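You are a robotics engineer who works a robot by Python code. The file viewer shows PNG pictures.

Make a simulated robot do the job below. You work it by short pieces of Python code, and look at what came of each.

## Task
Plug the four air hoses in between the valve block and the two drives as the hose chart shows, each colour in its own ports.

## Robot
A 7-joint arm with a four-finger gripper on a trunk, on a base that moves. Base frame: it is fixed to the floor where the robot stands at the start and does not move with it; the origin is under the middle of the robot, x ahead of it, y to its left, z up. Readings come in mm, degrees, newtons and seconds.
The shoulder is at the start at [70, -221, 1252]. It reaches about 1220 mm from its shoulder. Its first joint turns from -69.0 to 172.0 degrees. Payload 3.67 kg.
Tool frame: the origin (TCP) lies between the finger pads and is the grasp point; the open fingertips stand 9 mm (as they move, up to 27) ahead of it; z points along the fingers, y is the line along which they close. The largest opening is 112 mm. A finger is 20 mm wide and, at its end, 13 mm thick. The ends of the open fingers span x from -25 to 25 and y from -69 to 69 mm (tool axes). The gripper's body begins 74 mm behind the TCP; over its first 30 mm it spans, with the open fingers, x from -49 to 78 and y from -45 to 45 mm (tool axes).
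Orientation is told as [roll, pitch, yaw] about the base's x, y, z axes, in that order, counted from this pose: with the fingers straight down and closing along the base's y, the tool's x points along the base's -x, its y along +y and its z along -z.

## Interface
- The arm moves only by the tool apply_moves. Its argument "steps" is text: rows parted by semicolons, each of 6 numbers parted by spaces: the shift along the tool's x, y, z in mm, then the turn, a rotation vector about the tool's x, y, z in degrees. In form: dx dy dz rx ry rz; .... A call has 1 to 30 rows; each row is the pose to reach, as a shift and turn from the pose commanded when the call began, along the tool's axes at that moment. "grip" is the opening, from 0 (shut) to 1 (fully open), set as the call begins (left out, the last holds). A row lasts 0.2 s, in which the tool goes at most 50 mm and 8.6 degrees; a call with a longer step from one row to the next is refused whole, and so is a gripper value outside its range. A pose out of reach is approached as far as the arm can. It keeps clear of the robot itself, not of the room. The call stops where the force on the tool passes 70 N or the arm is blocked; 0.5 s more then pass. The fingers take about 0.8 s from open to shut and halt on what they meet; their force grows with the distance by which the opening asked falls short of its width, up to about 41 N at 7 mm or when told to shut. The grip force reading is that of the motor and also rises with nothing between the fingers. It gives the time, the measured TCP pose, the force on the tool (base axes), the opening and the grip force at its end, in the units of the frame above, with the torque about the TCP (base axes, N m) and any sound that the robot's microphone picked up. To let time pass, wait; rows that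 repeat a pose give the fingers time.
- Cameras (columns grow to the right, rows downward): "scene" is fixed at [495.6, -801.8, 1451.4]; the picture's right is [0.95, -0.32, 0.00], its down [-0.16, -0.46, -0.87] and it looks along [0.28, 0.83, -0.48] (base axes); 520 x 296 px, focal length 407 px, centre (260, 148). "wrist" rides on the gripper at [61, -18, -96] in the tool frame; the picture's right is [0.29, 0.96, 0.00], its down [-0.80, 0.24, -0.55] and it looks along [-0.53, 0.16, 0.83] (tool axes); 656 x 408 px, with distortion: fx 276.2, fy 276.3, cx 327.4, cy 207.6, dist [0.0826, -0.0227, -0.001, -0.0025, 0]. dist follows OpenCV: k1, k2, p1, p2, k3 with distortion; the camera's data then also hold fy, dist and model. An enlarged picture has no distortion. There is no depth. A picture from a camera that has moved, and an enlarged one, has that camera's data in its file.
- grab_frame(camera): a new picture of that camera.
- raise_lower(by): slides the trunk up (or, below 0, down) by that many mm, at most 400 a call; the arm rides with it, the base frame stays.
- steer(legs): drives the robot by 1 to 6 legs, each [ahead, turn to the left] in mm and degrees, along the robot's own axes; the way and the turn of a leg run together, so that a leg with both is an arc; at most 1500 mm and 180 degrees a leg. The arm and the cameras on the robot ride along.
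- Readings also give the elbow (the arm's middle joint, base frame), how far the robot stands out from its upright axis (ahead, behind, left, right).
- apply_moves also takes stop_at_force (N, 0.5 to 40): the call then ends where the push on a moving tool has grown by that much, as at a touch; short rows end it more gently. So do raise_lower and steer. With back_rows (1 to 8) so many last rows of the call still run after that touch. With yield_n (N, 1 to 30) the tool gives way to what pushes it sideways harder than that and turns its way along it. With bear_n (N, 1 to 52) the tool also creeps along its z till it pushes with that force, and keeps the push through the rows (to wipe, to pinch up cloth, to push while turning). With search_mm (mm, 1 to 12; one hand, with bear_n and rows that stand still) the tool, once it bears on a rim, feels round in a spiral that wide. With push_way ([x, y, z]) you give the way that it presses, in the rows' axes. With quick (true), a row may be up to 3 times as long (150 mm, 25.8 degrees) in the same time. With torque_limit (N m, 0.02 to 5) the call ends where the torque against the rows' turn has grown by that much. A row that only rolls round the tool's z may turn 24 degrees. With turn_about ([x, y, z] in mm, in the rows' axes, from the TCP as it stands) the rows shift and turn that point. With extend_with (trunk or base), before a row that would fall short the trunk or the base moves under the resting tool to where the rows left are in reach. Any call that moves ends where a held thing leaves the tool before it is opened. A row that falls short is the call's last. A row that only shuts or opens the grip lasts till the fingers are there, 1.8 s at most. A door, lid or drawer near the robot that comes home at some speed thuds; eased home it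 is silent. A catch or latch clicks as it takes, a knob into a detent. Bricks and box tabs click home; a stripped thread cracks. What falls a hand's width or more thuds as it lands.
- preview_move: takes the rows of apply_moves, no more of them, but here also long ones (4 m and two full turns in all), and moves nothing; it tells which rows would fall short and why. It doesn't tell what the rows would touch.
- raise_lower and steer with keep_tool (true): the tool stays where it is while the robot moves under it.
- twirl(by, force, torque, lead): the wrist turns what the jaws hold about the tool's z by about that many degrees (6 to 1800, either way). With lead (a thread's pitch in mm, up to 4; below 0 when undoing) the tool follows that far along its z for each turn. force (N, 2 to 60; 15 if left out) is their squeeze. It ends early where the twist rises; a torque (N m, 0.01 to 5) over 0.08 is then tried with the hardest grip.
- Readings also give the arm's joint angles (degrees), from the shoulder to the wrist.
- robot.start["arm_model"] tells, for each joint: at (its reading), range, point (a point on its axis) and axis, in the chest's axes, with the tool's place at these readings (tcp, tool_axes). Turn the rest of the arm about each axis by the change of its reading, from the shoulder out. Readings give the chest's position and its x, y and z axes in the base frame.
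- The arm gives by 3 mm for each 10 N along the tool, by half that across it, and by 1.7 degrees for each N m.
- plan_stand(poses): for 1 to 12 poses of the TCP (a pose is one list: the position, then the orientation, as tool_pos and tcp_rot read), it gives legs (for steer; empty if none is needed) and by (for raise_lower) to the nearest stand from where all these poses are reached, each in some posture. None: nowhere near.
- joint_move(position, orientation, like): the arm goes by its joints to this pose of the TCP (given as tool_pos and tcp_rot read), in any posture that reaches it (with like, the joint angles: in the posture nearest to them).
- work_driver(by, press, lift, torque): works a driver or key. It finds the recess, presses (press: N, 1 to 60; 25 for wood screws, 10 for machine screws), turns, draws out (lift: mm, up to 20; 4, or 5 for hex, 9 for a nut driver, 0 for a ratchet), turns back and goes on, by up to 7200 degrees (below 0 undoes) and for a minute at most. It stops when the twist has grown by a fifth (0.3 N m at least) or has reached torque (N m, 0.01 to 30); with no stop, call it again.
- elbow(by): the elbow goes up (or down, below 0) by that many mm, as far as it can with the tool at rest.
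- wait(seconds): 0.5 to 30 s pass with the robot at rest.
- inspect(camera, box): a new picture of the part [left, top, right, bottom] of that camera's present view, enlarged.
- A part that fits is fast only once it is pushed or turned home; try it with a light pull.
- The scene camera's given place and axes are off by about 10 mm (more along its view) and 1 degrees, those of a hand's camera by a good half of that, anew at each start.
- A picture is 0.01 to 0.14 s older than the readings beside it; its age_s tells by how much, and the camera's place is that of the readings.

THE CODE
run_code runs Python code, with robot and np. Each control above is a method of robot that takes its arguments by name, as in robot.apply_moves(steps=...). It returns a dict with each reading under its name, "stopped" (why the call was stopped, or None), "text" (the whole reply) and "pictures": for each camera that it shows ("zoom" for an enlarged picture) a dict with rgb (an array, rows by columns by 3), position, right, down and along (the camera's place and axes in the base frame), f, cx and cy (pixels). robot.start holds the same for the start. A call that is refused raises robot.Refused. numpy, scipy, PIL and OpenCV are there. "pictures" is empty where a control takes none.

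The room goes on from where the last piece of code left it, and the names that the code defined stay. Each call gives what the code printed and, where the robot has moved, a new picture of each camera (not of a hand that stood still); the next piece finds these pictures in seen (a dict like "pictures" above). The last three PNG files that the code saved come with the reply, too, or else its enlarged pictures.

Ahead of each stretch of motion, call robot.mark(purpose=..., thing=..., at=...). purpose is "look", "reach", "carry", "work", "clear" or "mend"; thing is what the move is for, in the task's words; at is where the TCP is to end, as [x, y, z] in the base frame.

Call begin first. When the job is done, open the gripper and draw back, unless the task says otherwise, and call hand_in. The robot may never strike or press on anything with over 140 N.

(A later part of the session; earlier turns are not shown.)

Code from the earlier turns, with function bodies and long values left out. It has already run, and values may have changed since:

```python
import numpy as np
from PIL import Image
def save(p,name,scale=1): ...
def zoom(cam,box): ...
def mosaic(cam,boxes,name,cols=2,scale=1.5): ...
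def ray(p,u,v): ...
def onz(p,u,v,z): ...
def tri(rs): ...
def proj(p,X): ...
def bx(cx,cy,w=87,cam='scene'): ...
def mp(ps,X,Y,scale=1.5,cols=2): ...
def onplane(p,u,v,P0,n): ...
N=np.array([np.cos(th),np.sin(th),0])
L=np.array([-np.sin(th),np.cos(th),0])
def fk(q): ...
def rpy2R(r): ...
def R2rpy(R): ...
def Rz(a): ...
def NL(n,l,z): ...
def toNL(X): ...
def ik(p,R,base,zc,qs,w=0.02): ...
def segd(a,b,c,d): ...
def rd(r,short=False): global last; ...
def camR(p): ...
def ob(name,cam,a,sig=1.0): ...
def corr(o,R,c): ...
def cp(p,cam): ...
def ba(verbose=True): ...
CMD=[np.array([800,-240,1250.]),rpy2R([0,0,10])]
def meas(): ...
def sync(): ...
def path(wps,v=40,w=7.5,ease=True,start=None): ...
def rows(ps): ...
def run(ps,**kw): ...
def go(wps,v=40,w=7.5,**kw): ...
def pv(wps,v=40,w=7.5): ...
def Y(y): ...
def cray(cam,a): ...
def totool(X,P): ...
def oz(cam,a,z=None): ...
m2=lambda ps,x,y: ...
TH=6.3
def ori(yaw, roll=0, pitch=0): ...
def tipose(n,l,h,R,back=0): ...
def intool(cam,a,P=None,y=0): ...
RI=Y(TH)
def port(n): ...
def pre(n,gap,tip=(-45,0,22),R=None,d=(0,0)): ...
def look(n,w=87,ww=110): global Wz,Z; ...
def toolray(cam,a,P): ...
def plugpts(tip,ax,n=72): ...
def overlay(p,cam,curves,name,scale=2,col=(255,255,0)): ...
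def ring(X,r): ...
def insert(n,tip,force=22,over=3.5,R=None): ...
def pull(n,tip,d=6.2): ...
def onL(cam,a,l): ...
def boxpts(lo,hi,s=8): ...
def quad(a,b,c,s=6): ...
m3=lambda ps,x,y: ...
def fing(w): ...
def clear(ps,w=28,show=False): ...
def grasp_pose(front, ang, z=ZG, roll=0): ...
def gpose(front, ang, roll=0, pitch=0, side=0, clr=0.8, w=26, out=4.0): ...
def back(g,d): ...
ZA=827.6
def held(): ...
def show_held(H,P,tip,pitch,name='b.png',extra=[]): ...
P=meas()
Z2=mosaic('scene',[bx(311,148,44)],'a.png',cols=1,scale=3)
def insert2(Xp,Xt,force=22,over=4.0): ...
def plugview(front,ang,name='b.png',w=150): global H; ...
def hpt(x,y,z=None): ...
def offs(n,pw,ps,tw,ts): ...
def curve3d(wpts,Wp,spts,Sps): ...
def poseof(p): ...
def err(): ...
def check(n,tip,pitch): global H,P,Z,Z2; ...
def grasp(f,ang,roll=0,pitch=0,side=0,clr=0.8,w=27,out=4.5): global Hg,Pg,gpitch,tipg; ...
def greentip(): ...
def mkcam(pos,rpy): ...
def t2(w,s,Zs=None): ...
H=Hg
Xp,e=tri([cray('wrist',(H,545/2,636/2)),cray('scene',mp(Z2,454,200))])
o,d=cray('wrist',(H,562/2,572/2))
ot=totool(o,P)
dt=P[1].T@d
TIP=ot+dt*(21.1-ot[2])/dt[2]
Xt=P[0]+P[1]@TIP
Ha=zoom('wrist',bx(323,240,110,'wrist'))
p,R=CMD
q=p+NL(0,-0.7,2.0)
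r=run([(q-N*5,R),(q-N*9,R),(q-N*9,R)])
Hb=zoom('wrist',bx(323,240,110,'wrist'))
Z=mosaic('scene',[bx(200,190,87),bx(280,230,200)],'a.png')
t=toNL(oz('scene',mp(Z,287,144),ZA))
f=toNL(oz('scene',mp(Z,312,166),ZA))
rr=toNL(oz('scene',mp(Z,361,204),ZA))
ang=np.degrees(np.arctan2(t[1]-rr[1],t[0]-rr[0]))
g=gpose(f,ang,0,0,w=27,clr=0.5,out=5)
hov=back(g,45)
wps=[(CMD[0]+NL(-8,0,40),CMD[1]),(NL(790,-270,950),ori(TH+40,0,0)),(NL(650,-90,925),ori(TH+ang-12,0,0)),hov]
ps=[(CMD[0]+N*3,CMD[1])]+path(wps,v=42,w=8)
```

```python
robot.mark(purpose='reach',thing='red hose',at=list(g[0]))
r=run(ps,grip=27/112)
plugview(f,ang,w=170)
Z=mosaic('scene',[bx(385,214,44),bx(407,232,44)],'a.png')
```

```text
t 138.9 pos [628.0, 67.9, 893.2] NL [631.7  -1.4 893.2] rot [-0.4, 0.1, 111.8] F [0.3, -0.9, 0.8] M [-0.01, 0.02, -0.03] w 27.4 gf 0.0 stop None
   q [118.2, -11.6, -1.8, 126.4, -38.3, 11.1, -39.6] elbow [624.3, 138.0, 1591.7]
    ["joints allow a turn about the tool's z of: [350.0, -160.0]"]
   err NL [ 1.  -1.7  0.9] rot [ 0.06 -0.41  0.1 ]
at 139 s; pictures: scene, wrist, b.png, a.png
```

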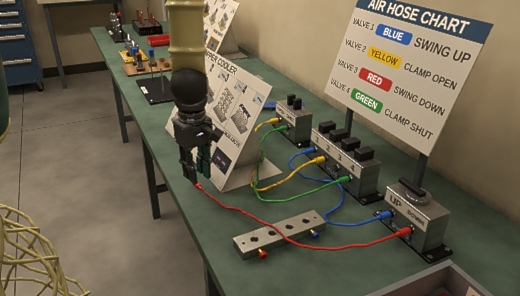

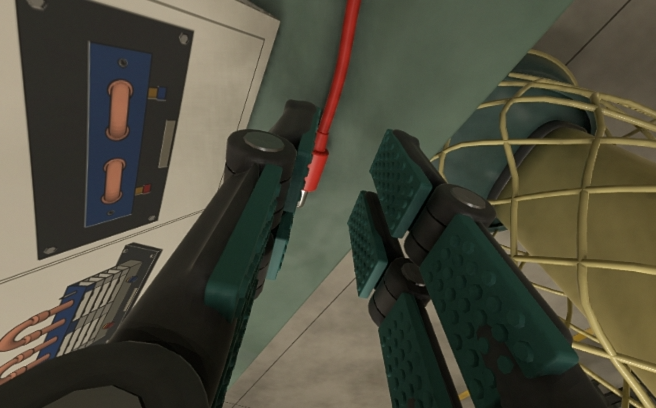

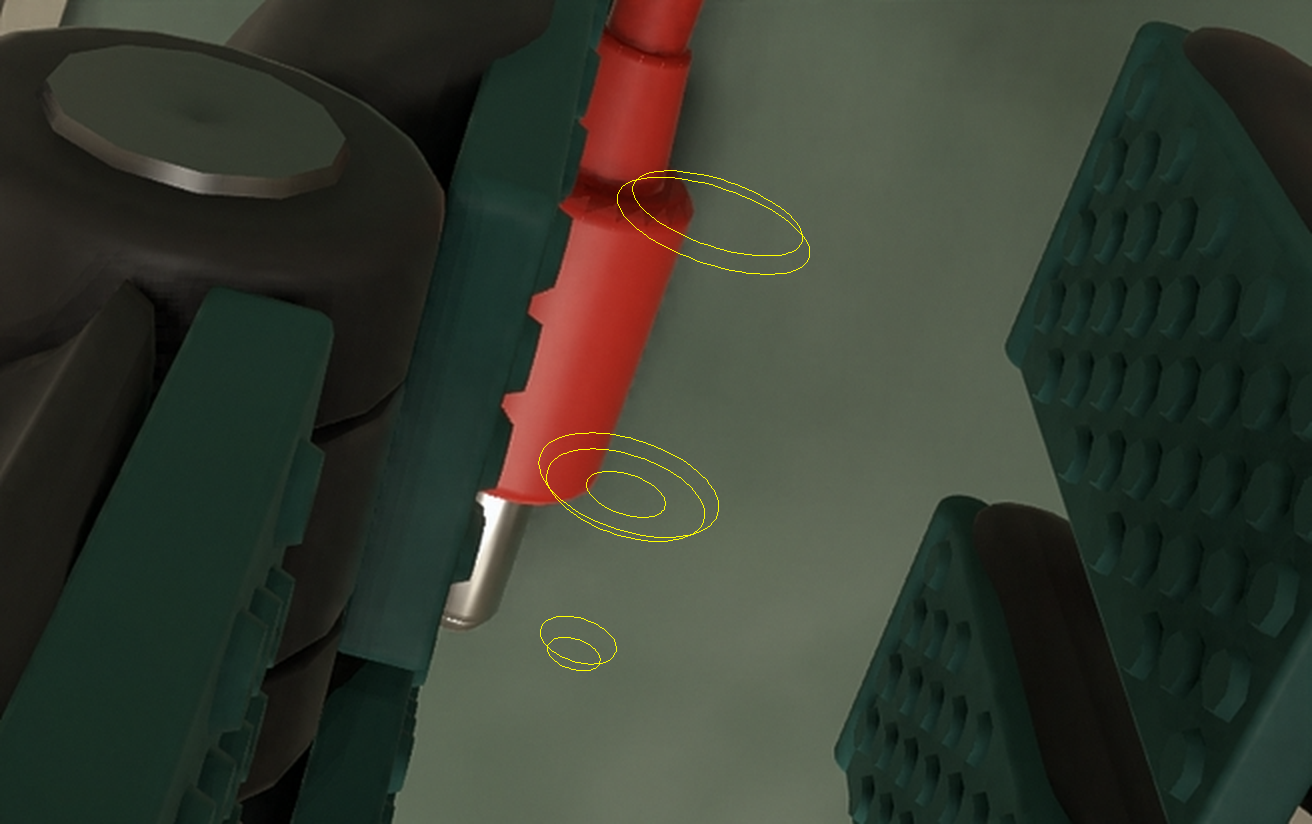

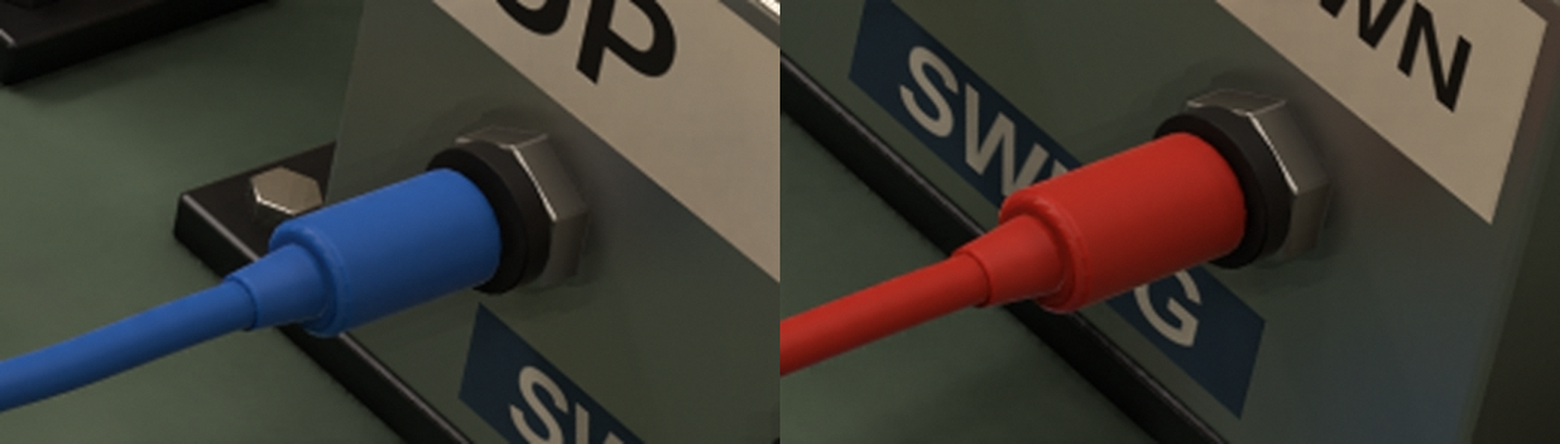

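```python
f=hpt(510,457);rr=hpt(597,184);ang=np.degrees(np.arctan2(f[1]-rr[1],f[0]-rr[0]));print(f,rr,ang)
g=gpose(f,ang,0,0,w=27,clr=0.5,out=5);clear([g],w=27)
ga=back(g,22)
r=run(path([ga,g],v=16,w=6))
if abs(r['ft_force'][2])<5 and np.linalg.norm(r['ft_force'][:2])<4 and not r['stopped']:
    r=run([tuple(CMD)]*2,grip=0)
Hg=held();Pg=poseof(Hg);ft=totool(NL(f[0],f[1],ZA-0.6),Pg);tipg=np.array([ft[0]-16.3,0,ft[2]]);print(ft)
show_held(Hg,Pg,tipg,0)
Rin=ori(TH,0,0)
tgt=pre('V3',8,tipg,Rin);print(toNL(tgt[0]))
wps=[(CMD[0]+NL(-2,-8,50),CMD[1]),(NL(665,-100,945),ori(TH+82)),(NL(790,-140,945),ori(TH+35)),(NL(890,-122,915),ori(TH+5)),(NL(911,-119,896),ori(TH)),tgt]
ps=path(wps,v=34,w=8);clear(ps,w=15);pv(wps)
```

```text
[632.3  31.2 827.6] [638.16   7.76 827.6 ] 104.03070639627548
n 1 {('fing', 'sign'): (12, 0), ('body', 'sign'): (43, 0)} q end [113. -12.  -3. 122. -37.  12. -39.]
t 140.1 pos [636.0, 70.5, 846.8] NL [639.9   0.3 846.8] rot [0.0, -0.1, 110.4] F [0.5, -0.2, 0.2] M [0.02, -0.03, 0.01] w 27.4 gf 0.0 stop None
   q [112.7, -12.1, -2.9, 122.1, -37.1, 12.1, -39.0] elbow [638.1, 145.0, 1544.1]
    ["joints allow a turn about the tool's z of: [350.0, -160.0]"]
   err NL [ 0.3 -1.8 -0.5] rot [0.09 0.03 0.07]
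t 141.2 pos [635.3, 73.3, 847.7] NL [639.5   3.1 847.7] rot [0.0, -0.1, 110.4] F [0.4, 0.2, 0.5] M [-0.01, 0.01, -0.01] w 14.9 gf 40.5 stop None
   q [112.7, -12.2, -2.9, 122.1, -37.0, 12.2, -39.0] elbow [636.2, 148.4, 1545.3]
    ['mean force: [0.1, 0.04, 0.21]', "joints allow a turn about the tool's z of: [350.0, -160.0]"]
   err NL [-0.1  1.   0.4] rot [0.09 0.03 0.07]
[-30.7    0.87  22.56]
[ 918.47 -118.99  892.45]
n 17 {('fing', 'sign'): (24, 0), ('fing', 'ports'): (31, 16), ('body', 'blocks'): (40, 16), ('fing', 'blocks'): (43, 16)} q end [113.  13.  -5.  92.   0. -21.   5.]
17 every row is in reach
at 141 s; pictures: scene, wrist, b.png
```

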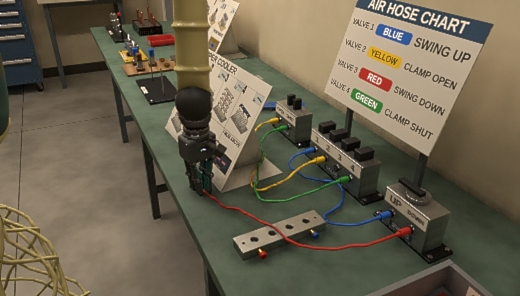

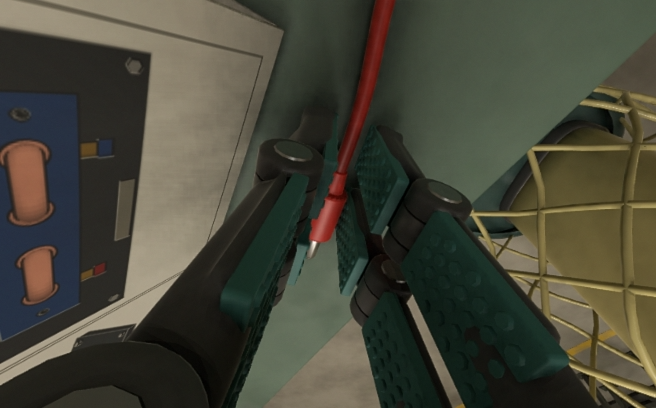

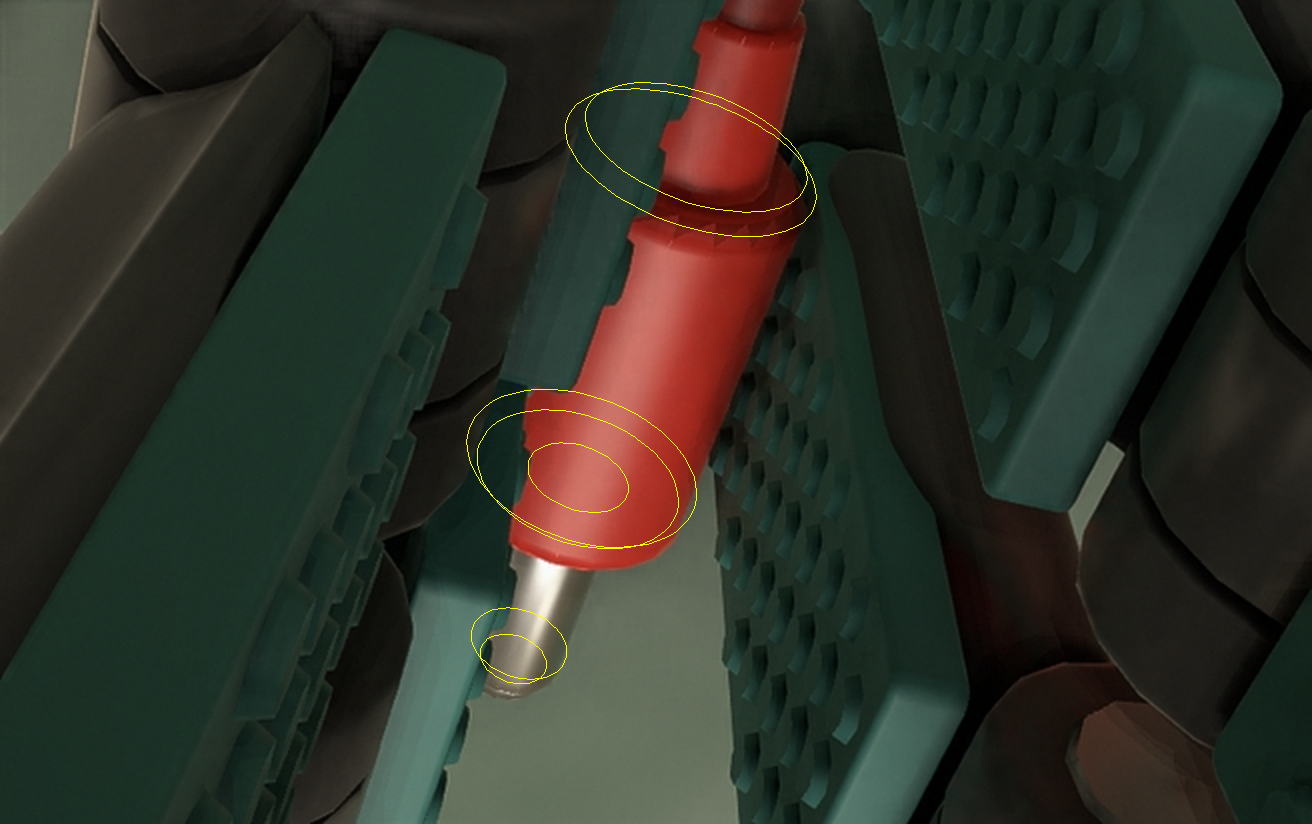

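```python
tipg=np.array([-47.6,0,21.5])
tgt=pre('V3',8,tipg,Rin);wps[-1]=tgt
ps=path(wps,v=34,w=8)
robot.mark(purpose='carry',thing='red hose',at=list(pre('V3',-16,tipg,Rin)[0]))
r=run(ps)
check('V3',tipg,0)
```

```text
t 145.1 pos [926.5, -15.3, 891.7] NL [ 919.2 -116.9  891.7] rot [0.0, -0.1, 6.4] F [0.0, -0.3, -0.3] M [-0.01, -0.01, 0.02] w 14.9 gf 40.9 stop None
   q [113.4, 12.2, -5.4, 92.2, 0.3, -20.5, 4.8] elbow [724.8, -53.0, 1548.9]
    ["joints allow a turn about the tool's z of: [220.0, -230.0]"]
   err NL [1.4 2.1 0.3] rot [ 0.01 -0.1   0.1 ]
tip rel port [-6.05  2.52  1.4 ] port px [502.84 618.51] [446.91 207.19] tip px [550.78 584.87] [404.35 200.02]
at 145 s; pictures: scene, wrist, b.png, a.png
```

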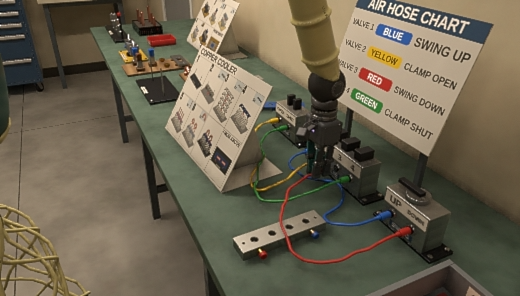

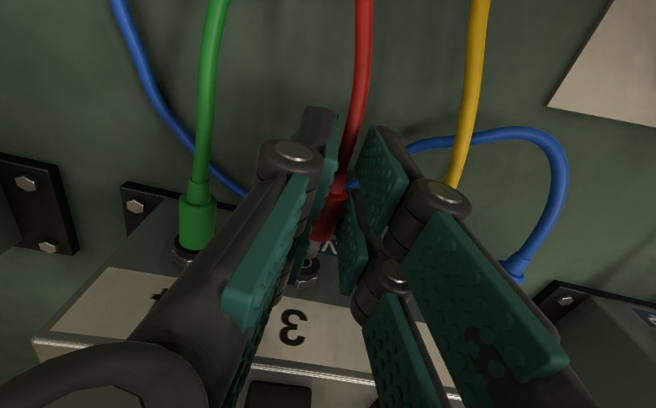

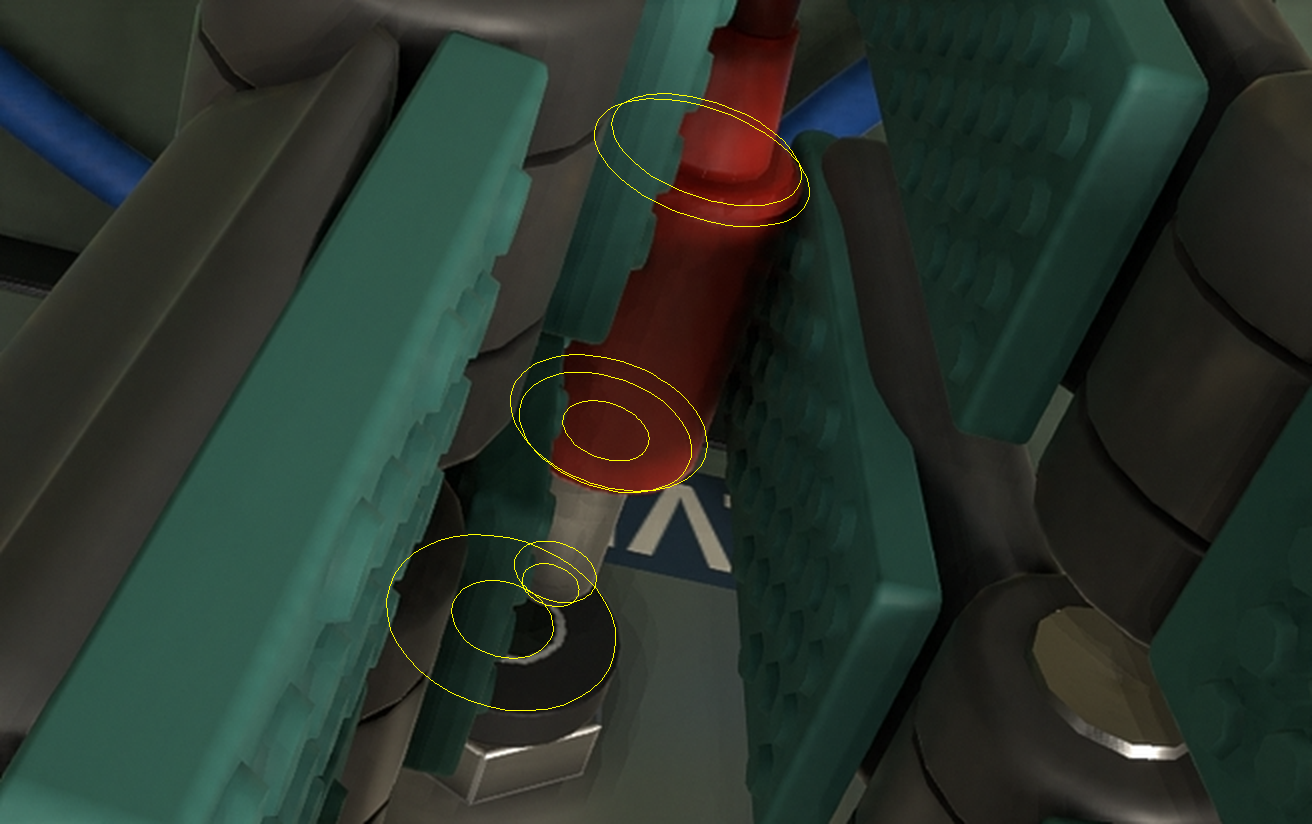

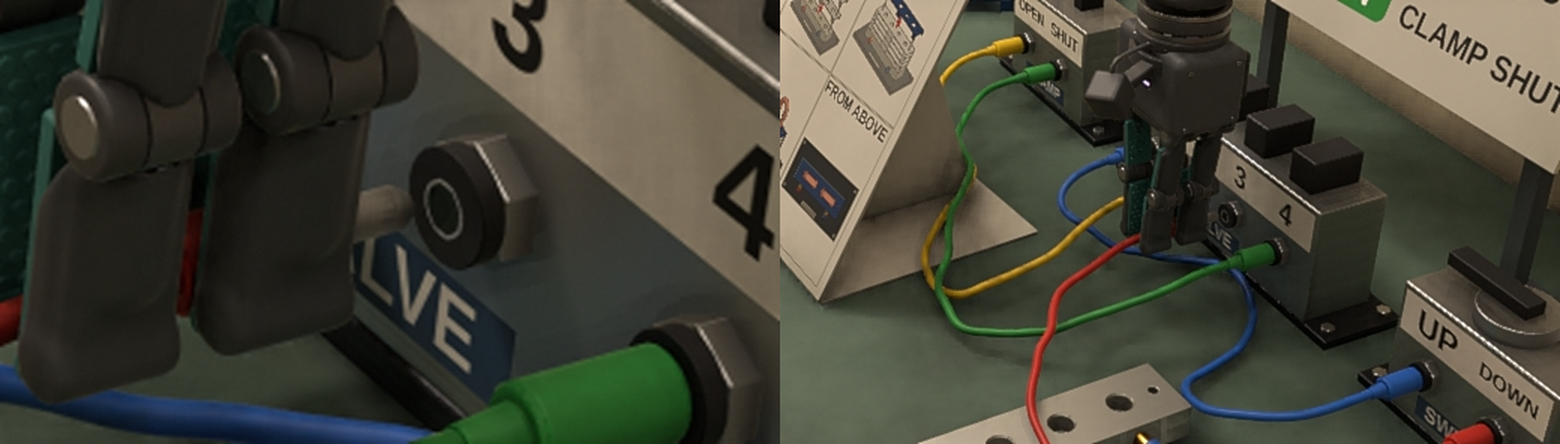

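```python
Xp,Xt=offs('V3',(513,620),(444,208),(555,581),(404,204))
TIP=totool(Xt,P)
robot.mark(purpose='work',thing='red hose',at=list(CMD[0]+N*22))
r=insert2(Xp,Xt,over=5.2)
Ha=zoom('wrist',bx(323,240,110,'wrist'));save(Ha,'b.png',1.2)
```

```text
port [ 973.78 -118.08  869.27] tip [ 967.79 -116.08  870.29] diff [ 5.99 -2.   -1.02] 0.1592958597103367 0.04869238328719411 tool [-47.97   0.39  22.49]
to port [ 5.99 -2.   -1.02]
t 147.0 pos [946.2, -15.5, 890.9] NL [ 938.8 -119.2  890.9] rot [0.2, 0.7, 6.8] F [-12.6, 5.1, 0.2] M [0.11, 0.25, 0.24] w 14.9 gf 41.1 stop None
   q [112.1, 13.0, -5.0, 88.3, 0.0, -23.9, 4.0] elbow [730.4, -59.3, 1538.0]
    ["joints allow a turn about the tool's z of: [210.0, -220.0]"]
   err NL [-5.3  1.8  0.5] rot [0.12 0.72 0.5 ]
at 147 s; pictures: scene, wrist, b.png
```

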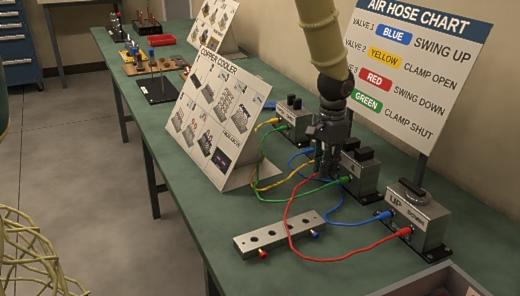

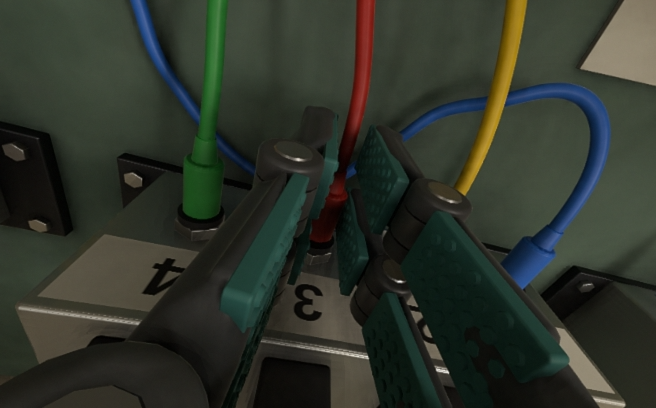

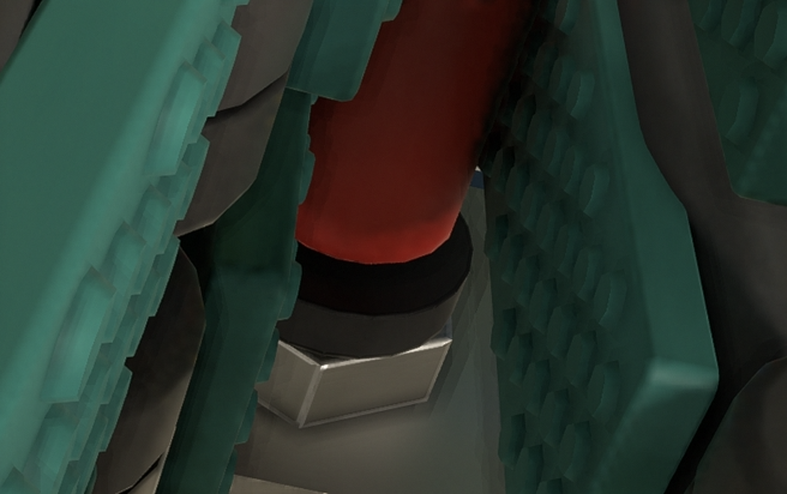

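```python
for i in range(4):
    p,R=CMD
    r=run([(p+N*0.7+(L*1.2 if i==0 else 0),R)])
    if 'snap' in r['text']: break
Hb=zoom('wrist',bx(323,240,110,'wrist'));Image.fromarray(np.hstack([Ha['rgb'],Hb['rgb']])).save('b.png')
```

```text
t 147.4 pos [947.3, -15.6, 890.5] NL [ 939.9 -119.5  890.5] rot [0.1, 0.6, 6.8] F [-12.7, 2.7, 0.3] M [0.1, 0.24, 0.22] w 14.9 gf 40.9 stop None
   q [112.1, 13.0, -5.0, 88.2, 0.1, -23.8, 4.1] elbow [730.4, -59.3, 1538.0]
    ["joints allow a turn about the tool's z of: [210.0, -220.0]", 'heard: snap']
   err NL [-4.9  0.3  0.1] rot [0.03 0.61 0.5 ]
at 147 s; pictures: scene, wrist, b.png
```

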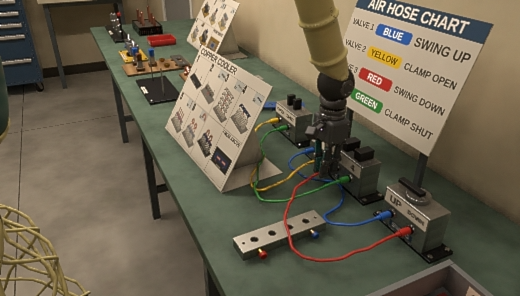

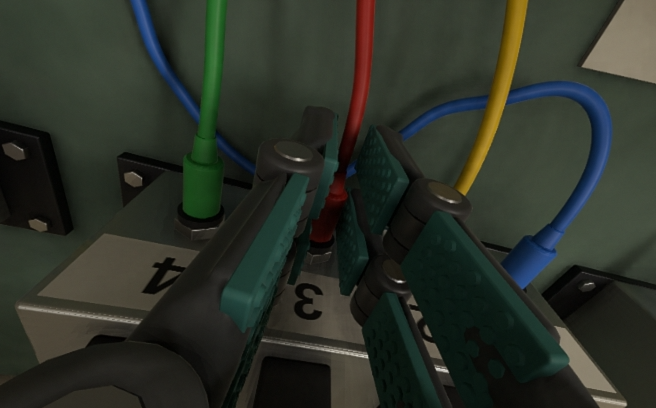

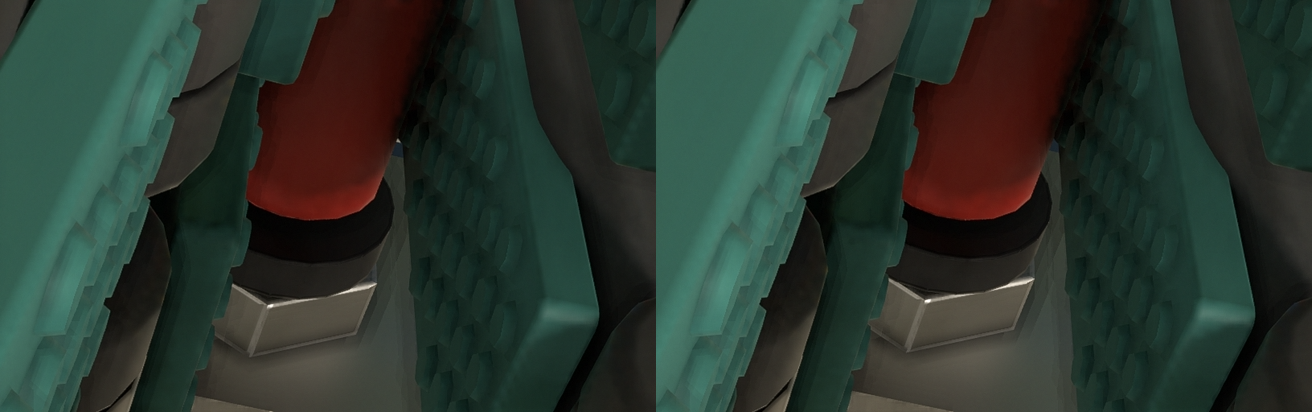

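```python
r=pull('V3',TIP,d=12)
Hc=zoom('wrist',bx(323,240,110,'wrist'));Image.fromarray(np.hstack([Hb['rgb'],Hc['rgb']])).save('b.png')
```

```text
t 148.1 pos [944.1, -15.7, 889.7] NL [ 936.7 -119.2  889.7] rot [0.0, -0.5, 6.8] F [10.9, 5.1, -2.9] M [0.12, -0.11, 0.18] w 14.9 gf 40.9 stop None
   q [112.6, 12.8, -5.2, 89.7, 0.1, -21.8, 4.2] elbow [730.1, -60.2, 1544.3]
    ["joints allow a turn about the tool's z of: [220.0, -220.0]"]
   err NL [ 3.9  0.6 -0.7] rot [ 0.06 -0.5   0.5 ]
tip rel port [11.37  0.6  -2.26] F [11.39  3.87 -2.9 ]
at 148 s; pictures: scene, wrist, b.png
```

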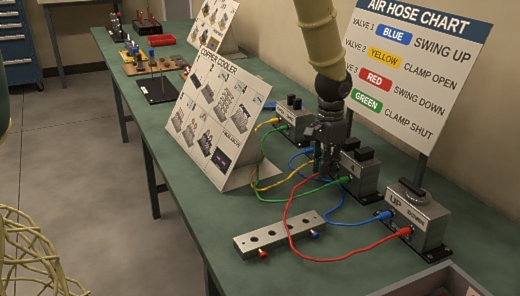

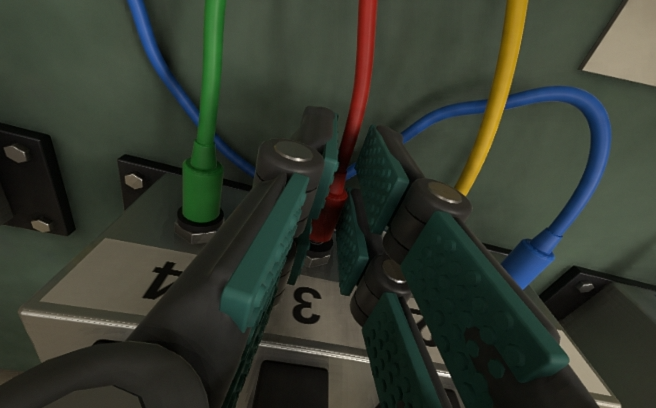

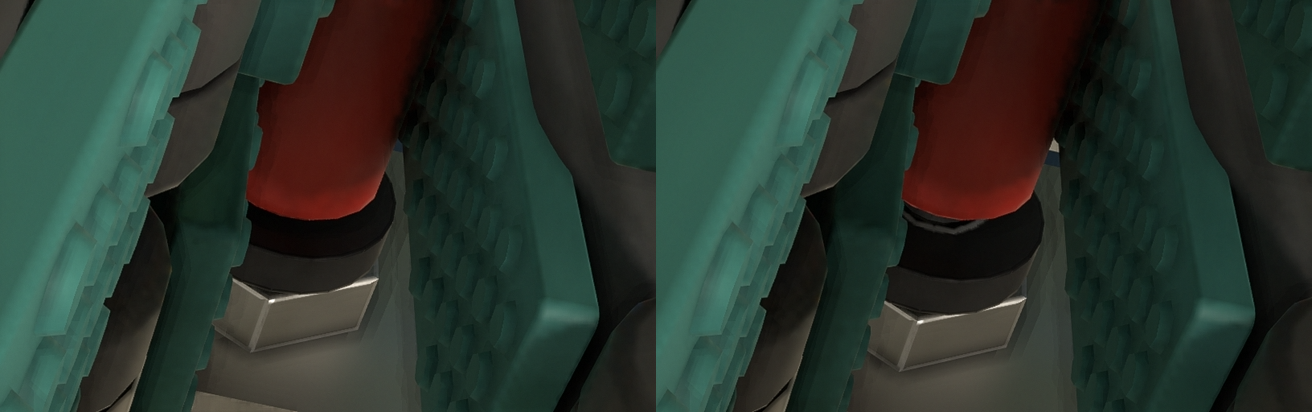

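```python
p,R=CMD;q=p+NL(0,1.0,0.3)
robot.mark(purpose='work',thing='red hose',at=list(q+N*16))
r=run([(q+N*d,R) for d in (5,10,14,16.2,16.2)]);print(toNL(r['ft_force']))
Hb=zoom('wrist',bx(323,240,110,'wrist'))
if toNL(r['ft_force'])[0]<-15.5: r=pull('V3',TIP,d=9.8)
Hc=zoom('wrist',bx(323,240,110,'wrist'));Image.fromarray(np.hstack([Hb['rgb'],Hc['rgb']])).save('b.png')
```

```text
t 149.2 pos [949.5, -13.9, 891.8] NL [ 942.2 -118.   891.8] rot [0.0, 0.6, 6.4] F [-18.6, -1.7, 5.1] M [0.02, 0.18, 0.05] w 14.9 gf 40.5 stop None
   q [111.8, 12.7, -5.1, 87.7, 0.2, -24.2, 4.4] elbow [728.3, -55.1, 1536.9]
    ["joints allow a turn about the tool's z of: [210.0, -220.0]"]
   err NL [-6.7  0.8  1.1] rot [-0.07  0.6   0.1 ]
[-18.67   0.35   5.1 ]
t 150.0 pos [948.0, -14.1, 890.7] NL [ 940.7 -118.   890.7] rot [0.0, -0.1, 6.5] F [3.2, 1.5, 0.6] M [0.01, -0.06, 0.04] w 14.9 gf 40.8 stop None
   q [112.3, 12.6, -5.3, 88.8, 0.3, -22.7, 4.5] elbow [729.3, -54.8, 1541.4]
    ["joints allow a turn about the tool's z of: [210.0, -220.0]"]
   err NL [1.6 0.7 0. ] rot [ 0.01 -0.1   0.2 ]
tip rel port [15.27  1.51 -1.6 ] F [3.35 1.14 0.6 ]
at 150 s; pictures: scene, wrist, b.png
```

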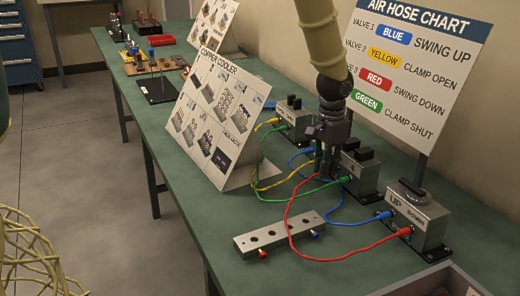

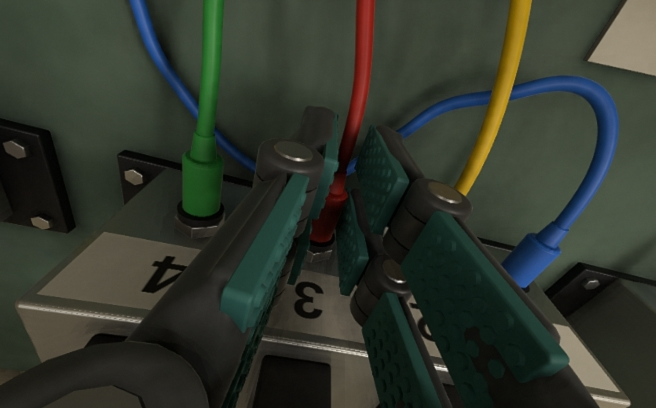

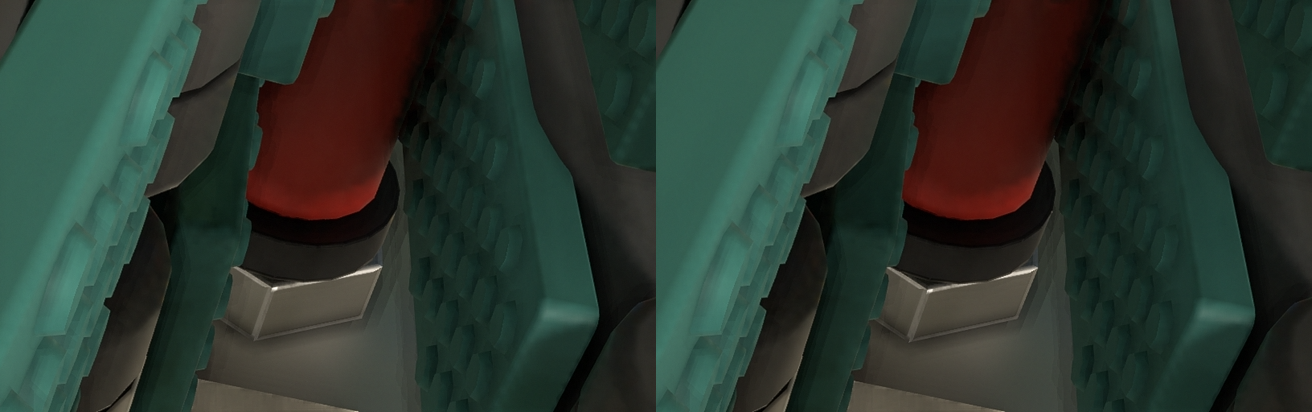

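```python
r=pull('V3',TIP,d=5.0)
Hd=zoom('wrist',bx(323,240,110,'wrist'));Image.fromarray(np.hstack([Hc['rgb'],Hd['rgb']])).save('b.png')
```

```text
t 150.8 pos [946.1, -14.7, 890.8] NL [ 938.8 -118.4  890.8] rot [0.0, -0.6, 6.5] F [12.1, 1.6, -1.3] M [0.04, -0.16, 0.03] w 14.9 gf 40.6 stop None
   q [112.5, 12.6, -5.3, 89.4, 0.2, -21.9, 4.5] elbow [732.8, -55.2, 1542.0]
    ["joints allow a turn about the tool's z of: [210.0, -220.0]"]
   err NL [4.6 0.4 0.1] rot [ 0.07 -0.6   0.2 ]
tip rel port [13.51  1.12 -1.08] F [12.2   0.26 -1.3 ]
at 151 s; pictures: scene, wrist, b.png
```

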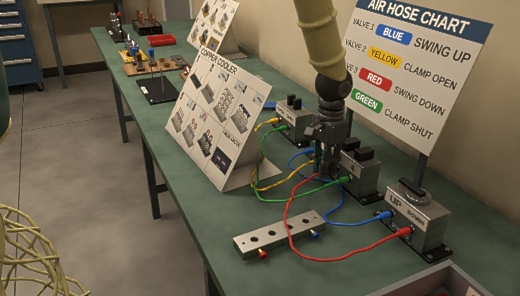

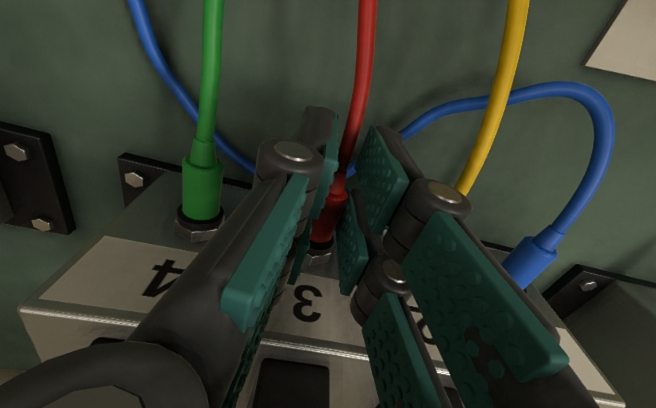

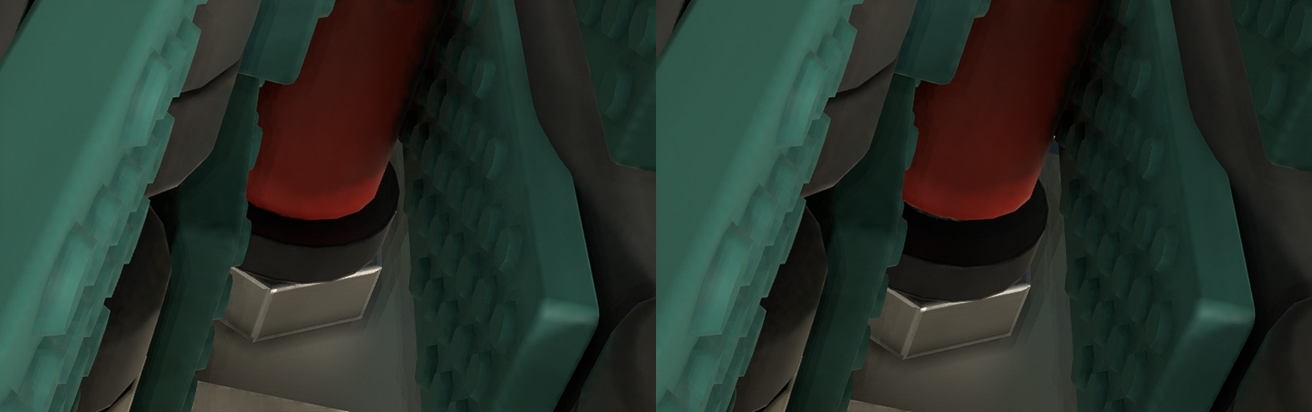

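```python
p,R=CMD;home=p+N*14.6
robot.mark(purpose='mend',thing='red hose',at=list(home))
r=run([(p-N*d,R) for d in (5,11,16,18)])
Hc=zoom('wrist',bx(323,245,110,'wrist'))
q=CMD[0];k=8
r=run([(q+(home-q)*(i+1)/k,R) for i in range(k)],stop_at_force=26);print(toNL(r['ft_force']))
Hb=zoom('wrist',bx(323,245,110,'wrist'))
if 'snap' in r['text'] and not r['stopped'] and toNL(r['ft_force'])[0]<-15: 
    robot.mark(purpose='work',thing='red hose',at=list(home-N*10))
    r=pull('V3',TIP,d=10)
Hd=zoom('wrist',bx(323,245,110,'wrist'));Image.fromarray(np.hstack([Hc['rgb'][:,150:550],Hb['rgb'][:,150:550],Hd['rgb'][:,150:550]])).save('b.png')
```

```text
t 152.2 pos [923.8, -17.4, 890.4] NL [ 916.3 -118.7  890.4] rot [0.1, 0.0, 6.4] F [-0.1, 0.1, -1.0] M [0.03, 0.02, -0.01] w 14.9 gf 41.0 stop None
   q [113.4, 12.4, -5.5, 92.5, 0.3, -20.2, 4.6] elbow [725.7, -54.6, 1547.9]
    ["joints allow a turn about the tool's z of: [220.0, -230.0]", 'heard: pop']
   err NL [ 0.2  0.1 -0.3] rot [0.1  0.01 0.1 ]
t 154.2 pos [949.3, -13.8, 890.3] NL [ 942.1 -117.9  890.3] rot [0.0, 0.7, 6.6] F [-17.3, -1.5, 3.0] M [-0.02, 0.22, 0.08] w 14.9 gf 41.2 stop None
   q [111.8, 12.7, -5.1, 87.7, 0.2, -24.2, 4.4] elbow [730.0, -58.6, 1537.4]
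    ["joints allow a turn about the tool's z of: [210.0, -220.0]", 'heard: snap']
   err NL [-6.7  0.9 -0.4] rot [-0.08  0.7   0.3 ]
[-17.36   0.41   3.  ]
t 154.9 pos [948.9, -13.8, 889.8] NL [ 941.7 -117.8  889.8] rot [0.1, -0.3, 6.4] F [6.2, 0.5, 0.0] M [0.03, -0.1, 0.01] w 14.9 gf 40.8 stop None
   q [112.3, 12.6, -5.3, 88.8, 0.3, -22.6, 4.5] elbow [730.3, -56.6, 1541.6]
    ["joints allow a turn about the tool's z of: [210.0, -220.0]"]
   err NL [ 2.9  0.9 -0.9] rot [ 0.13 -0.29  0.1 ]
tip rel port [16.27  1.67 -2.33] F [ 6.22 -0.18  0.  ]
at 155 s; pictures: scene, wrist, b.png
```

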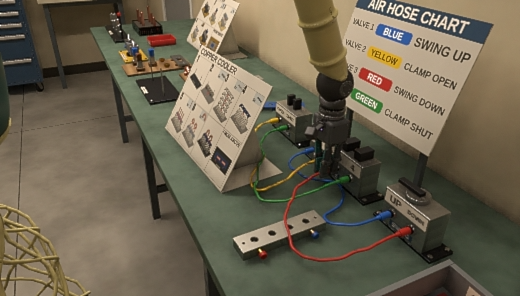

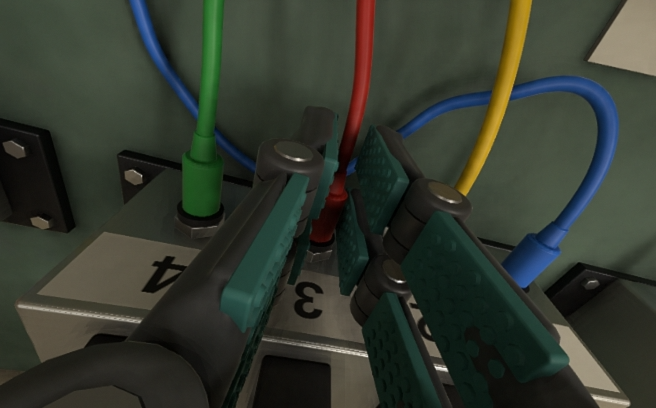

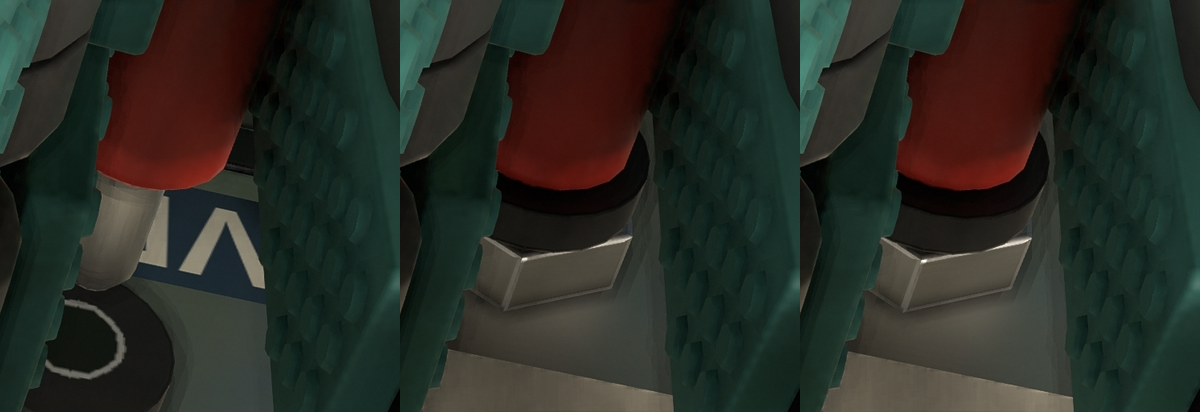

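```python
PN={'SU':(975.0,-326.3,869.8),'V2':(972.8,-64.6,869.3),'V1':(972.9,-10.2,868.7),'CS':(971.2,143.6,868.6),'CO':(970.6,203.2,868.6)}
def gp_(n): 
    a=PN[n];return (NL(a[0]-32,a[1],a[2]+20),RI)
def hop(n):
    g=gp_(n);p=CMD[0]+N*2.5
    d=np.sign((g[0]-p)@L)
    wps=[(p+NL(-5,0,26),RI),(p+NL(-8,d*14,42),RI),(g[0]+NL(-6,-d*14,42),RI),(g[0]+NL(-3,0,24),RI),g]
    return [(p,CMD[1])]+path(wps,v=30,start=(p,CMD[1]))
for n in PN: clear([gp_(n),(gp_(n)[0]+NL(-8,0,42),RI)],w=26)
ps=hop('SU');clear(ps,w=26)
robot.mark(purpose='reach',thing='blue hose',at=list(gp_('SU')[0]))
r=run(ps,grip=26/112)
Ha=zoom('wrist',bx(330,225,170,'wrist'));save(Ha,'b.png',1.2)
```

```text
n 2 {('fing', 'ports'): (6, 0), ('fing', 'blocks'): (19, 0), ('body', 'blocks'): (29, 0)} q end [119.  29. -12.  90.  -6. -26.  -8.]
n 2 {('fing', 'ports'): (8, 0), ('fing', 'blocks'): (20, 0), ('body', 'blocks'): (28, 0)} q end [116.   8.  -5.  91.   2. -25.   8.]
n 2 {('fing', 'ports'): (8, 0), ('fing', 'blocks'): (20, 0), ('body', 'sign'): (27, 1), ('body', 'blocks'): (28, 0)} q end [115.   4.  -3.  89.   3. -26.  11.]
n 2 {('fing', 'ports'): (10, 0), ('fing', 'blocks'): (21, 0), ('body', 'blocks'): (24, 0), ('body', 'sign'): (37, 1)} q end [112.  -8.  -0.  81.   6. -31.  20.]
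n 2 {('fing', 'ports'): (10, 0), ('fing', 'blocks'): (21, 0), ('body', 'blocks'): (24, 0), ('body', 'sign'): (42, 1)} q end [111. -12.   0.  76.   7. -35.  24.]
n 12 {('fing', 'ports'): (6, 11), ('fing', 'blocks'): (19, 11), ('body', 'blocks'): (29, 11)} q end [114.  30. -10.  86.  -5. -25.  -8.]
t 157.8 pos [972.6, -221.1, 888.6] NL [ 942.5 -326.5  888.6] rot [0.2, 0.2, 6.5] F [0.3, -0.5, -0.1] M [0.02, -0.02, 0.01] w 26.3 gf 0.1 stop None
   q [114.1, 30.0, -9.6, 86.0, -6.2, -25.0, -7.2] elbow [737.8, -214.5, 1529.1]
    ["joints allow a turn about the tool's z of: [230.0, -200.0]"]
   err NL [-0.5 -0.2 -1.2] rot [0.18 0.22 0.2 ]
at 158 s; pictures: scene, wrist, b.png
```

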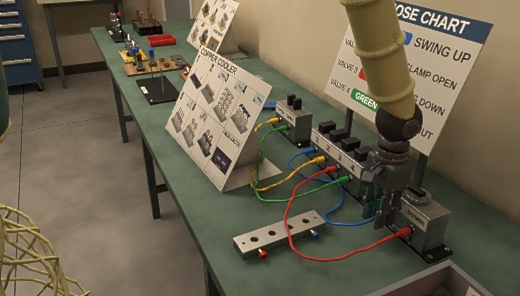

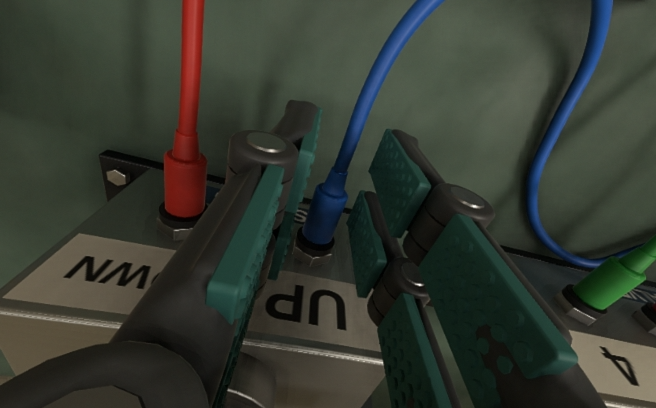

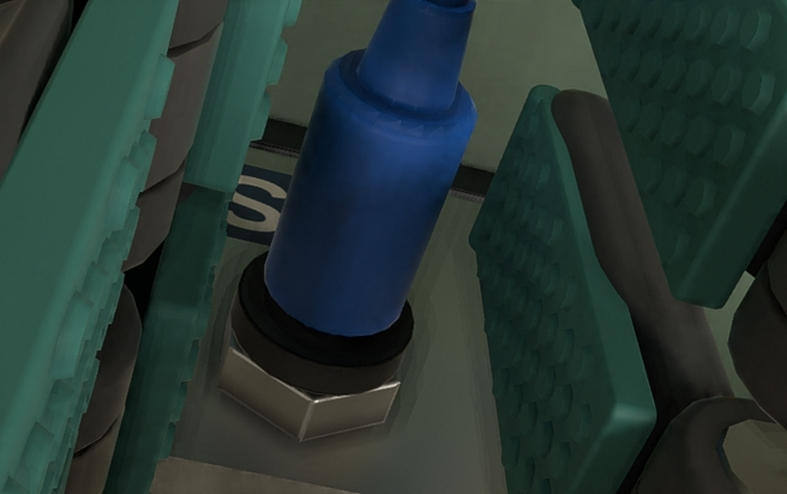

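```python
SH={}
def repress(n,thing):
    p,R=CMD
    robot.mark(purpose='work',thing=thing,at=list(p+N*1.2))
    a=zoom('wrist',bx(323,245,110,'wrist'))
    r=run([(p,R)]*2+[(p+N*d,R) for d in (3,6,8.6,8.6)],grip=0);F=toNL(r['ft_force']);print(n,'press',F)
    if F[0]>-15.5 and not r['stopped']:
        r=run([(CMD[0]+N*1.8,R)]*2);F=toNL(r['ft_force']);print(n,'press',F)
    d=(-F[0]+5)/2.4
    r=run([(CMD[0]-N*d*.6,R),(CMD[0]-N*d,R),(CMD[0]-N*d,R)]);print(n,'pull',toNL(r['ft_force']))
    b=zoom('wrist',bx(323,245,110,'wrist'))
    SH[n]=np.hstack([a['rgb'][:,130:530],b['rgb'][:,130:530]])
repress('SU','blue hose')
Image.fromarray(SH['SU']).save('a.png')
ps=hop('V2');clear(ps,w=26)
robot.mark(purpose='reach',thing='yellow hose',at=list(gp_('V2')[0]))
r=run(ps,grip=26/112)
Ha=zoom('wrist',bx(330,225,170,'wrist'));save(Ha,'b.png',1.2)
```

```text
t 159.3 pos [974.3, -221.1, 888.2] NL [ 944.2 -326.7  888.2] rot [0.1, 0.7, 6.4] F [-18.5, -2.0, 0.9] M [-0.03, 0.31, 0.02] w 15.1 gf 41.2 stop None
   q [113.6, 29.8, -9.4, 85.1, -6.2, -26.0, -7.2] elbow [738.1, -213.3, 1528.6]
    ["joints allow a turn about the tool's z of: [230.0, -200.0]"]
   err NL [-7.4 -0.4 -1.6] rot [0.02 0.71 0.1 ]
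SU press [-18.61   0.04   0.9 ]
t 160.0 pos [974.1, -220.8, 887.7] NL [ 944.  -326.4  887.7] rot [-0.2, 0.0, 6.2] F [2.4, -0.4, 0.7] M [-0.02, 0.06, -0.02] w 15.1 gf 40.7 stop None
   q [114.0, 29.6, -9.8, 86.1, -6.1, -24.7, -6.8] elbow [743.3, -209.9, 1533.0]
    ["joints allow a turn about the tool's z of: [230.0, -200.0]"]
   err NL [ 2.2 -0.1 -2.1] rot [-0.2  -0.02 -0.1 ]
SU pull [ 2.34 -0.66  0.7 ]
n 14 {('fing', 'ports'): (5, 0), ('fing', 'blocks'): (18, 0), ('body', 'blocks'): (28, 13)} q end [111.   9.  -4.  87.   1. -24.   8.]
t 163.2 pos [941.4, 38.4, 888.7] NL [939.9 -65.1 888.7] rot [0.0, 0.2, 6.3] F [-0.5, -0.3, -0.1] M [-0.03, 0.04, -0.03] w 25.9 gf 0.0 stop None
   q [111.4, 8.4, -4.0, 87.5, 1.5, -23.9, 8.1] elbow [722.0, -18.1, 1534.8]
    ["joints allow a turn about the tool's z of: [210.0, -230.0]"]
   err NL [-0.9 -0.5 -0.6] rot [-0.02  0.2  -0.  ]
at 163 s; pictures: scene, wrist, a.png, b.png
```

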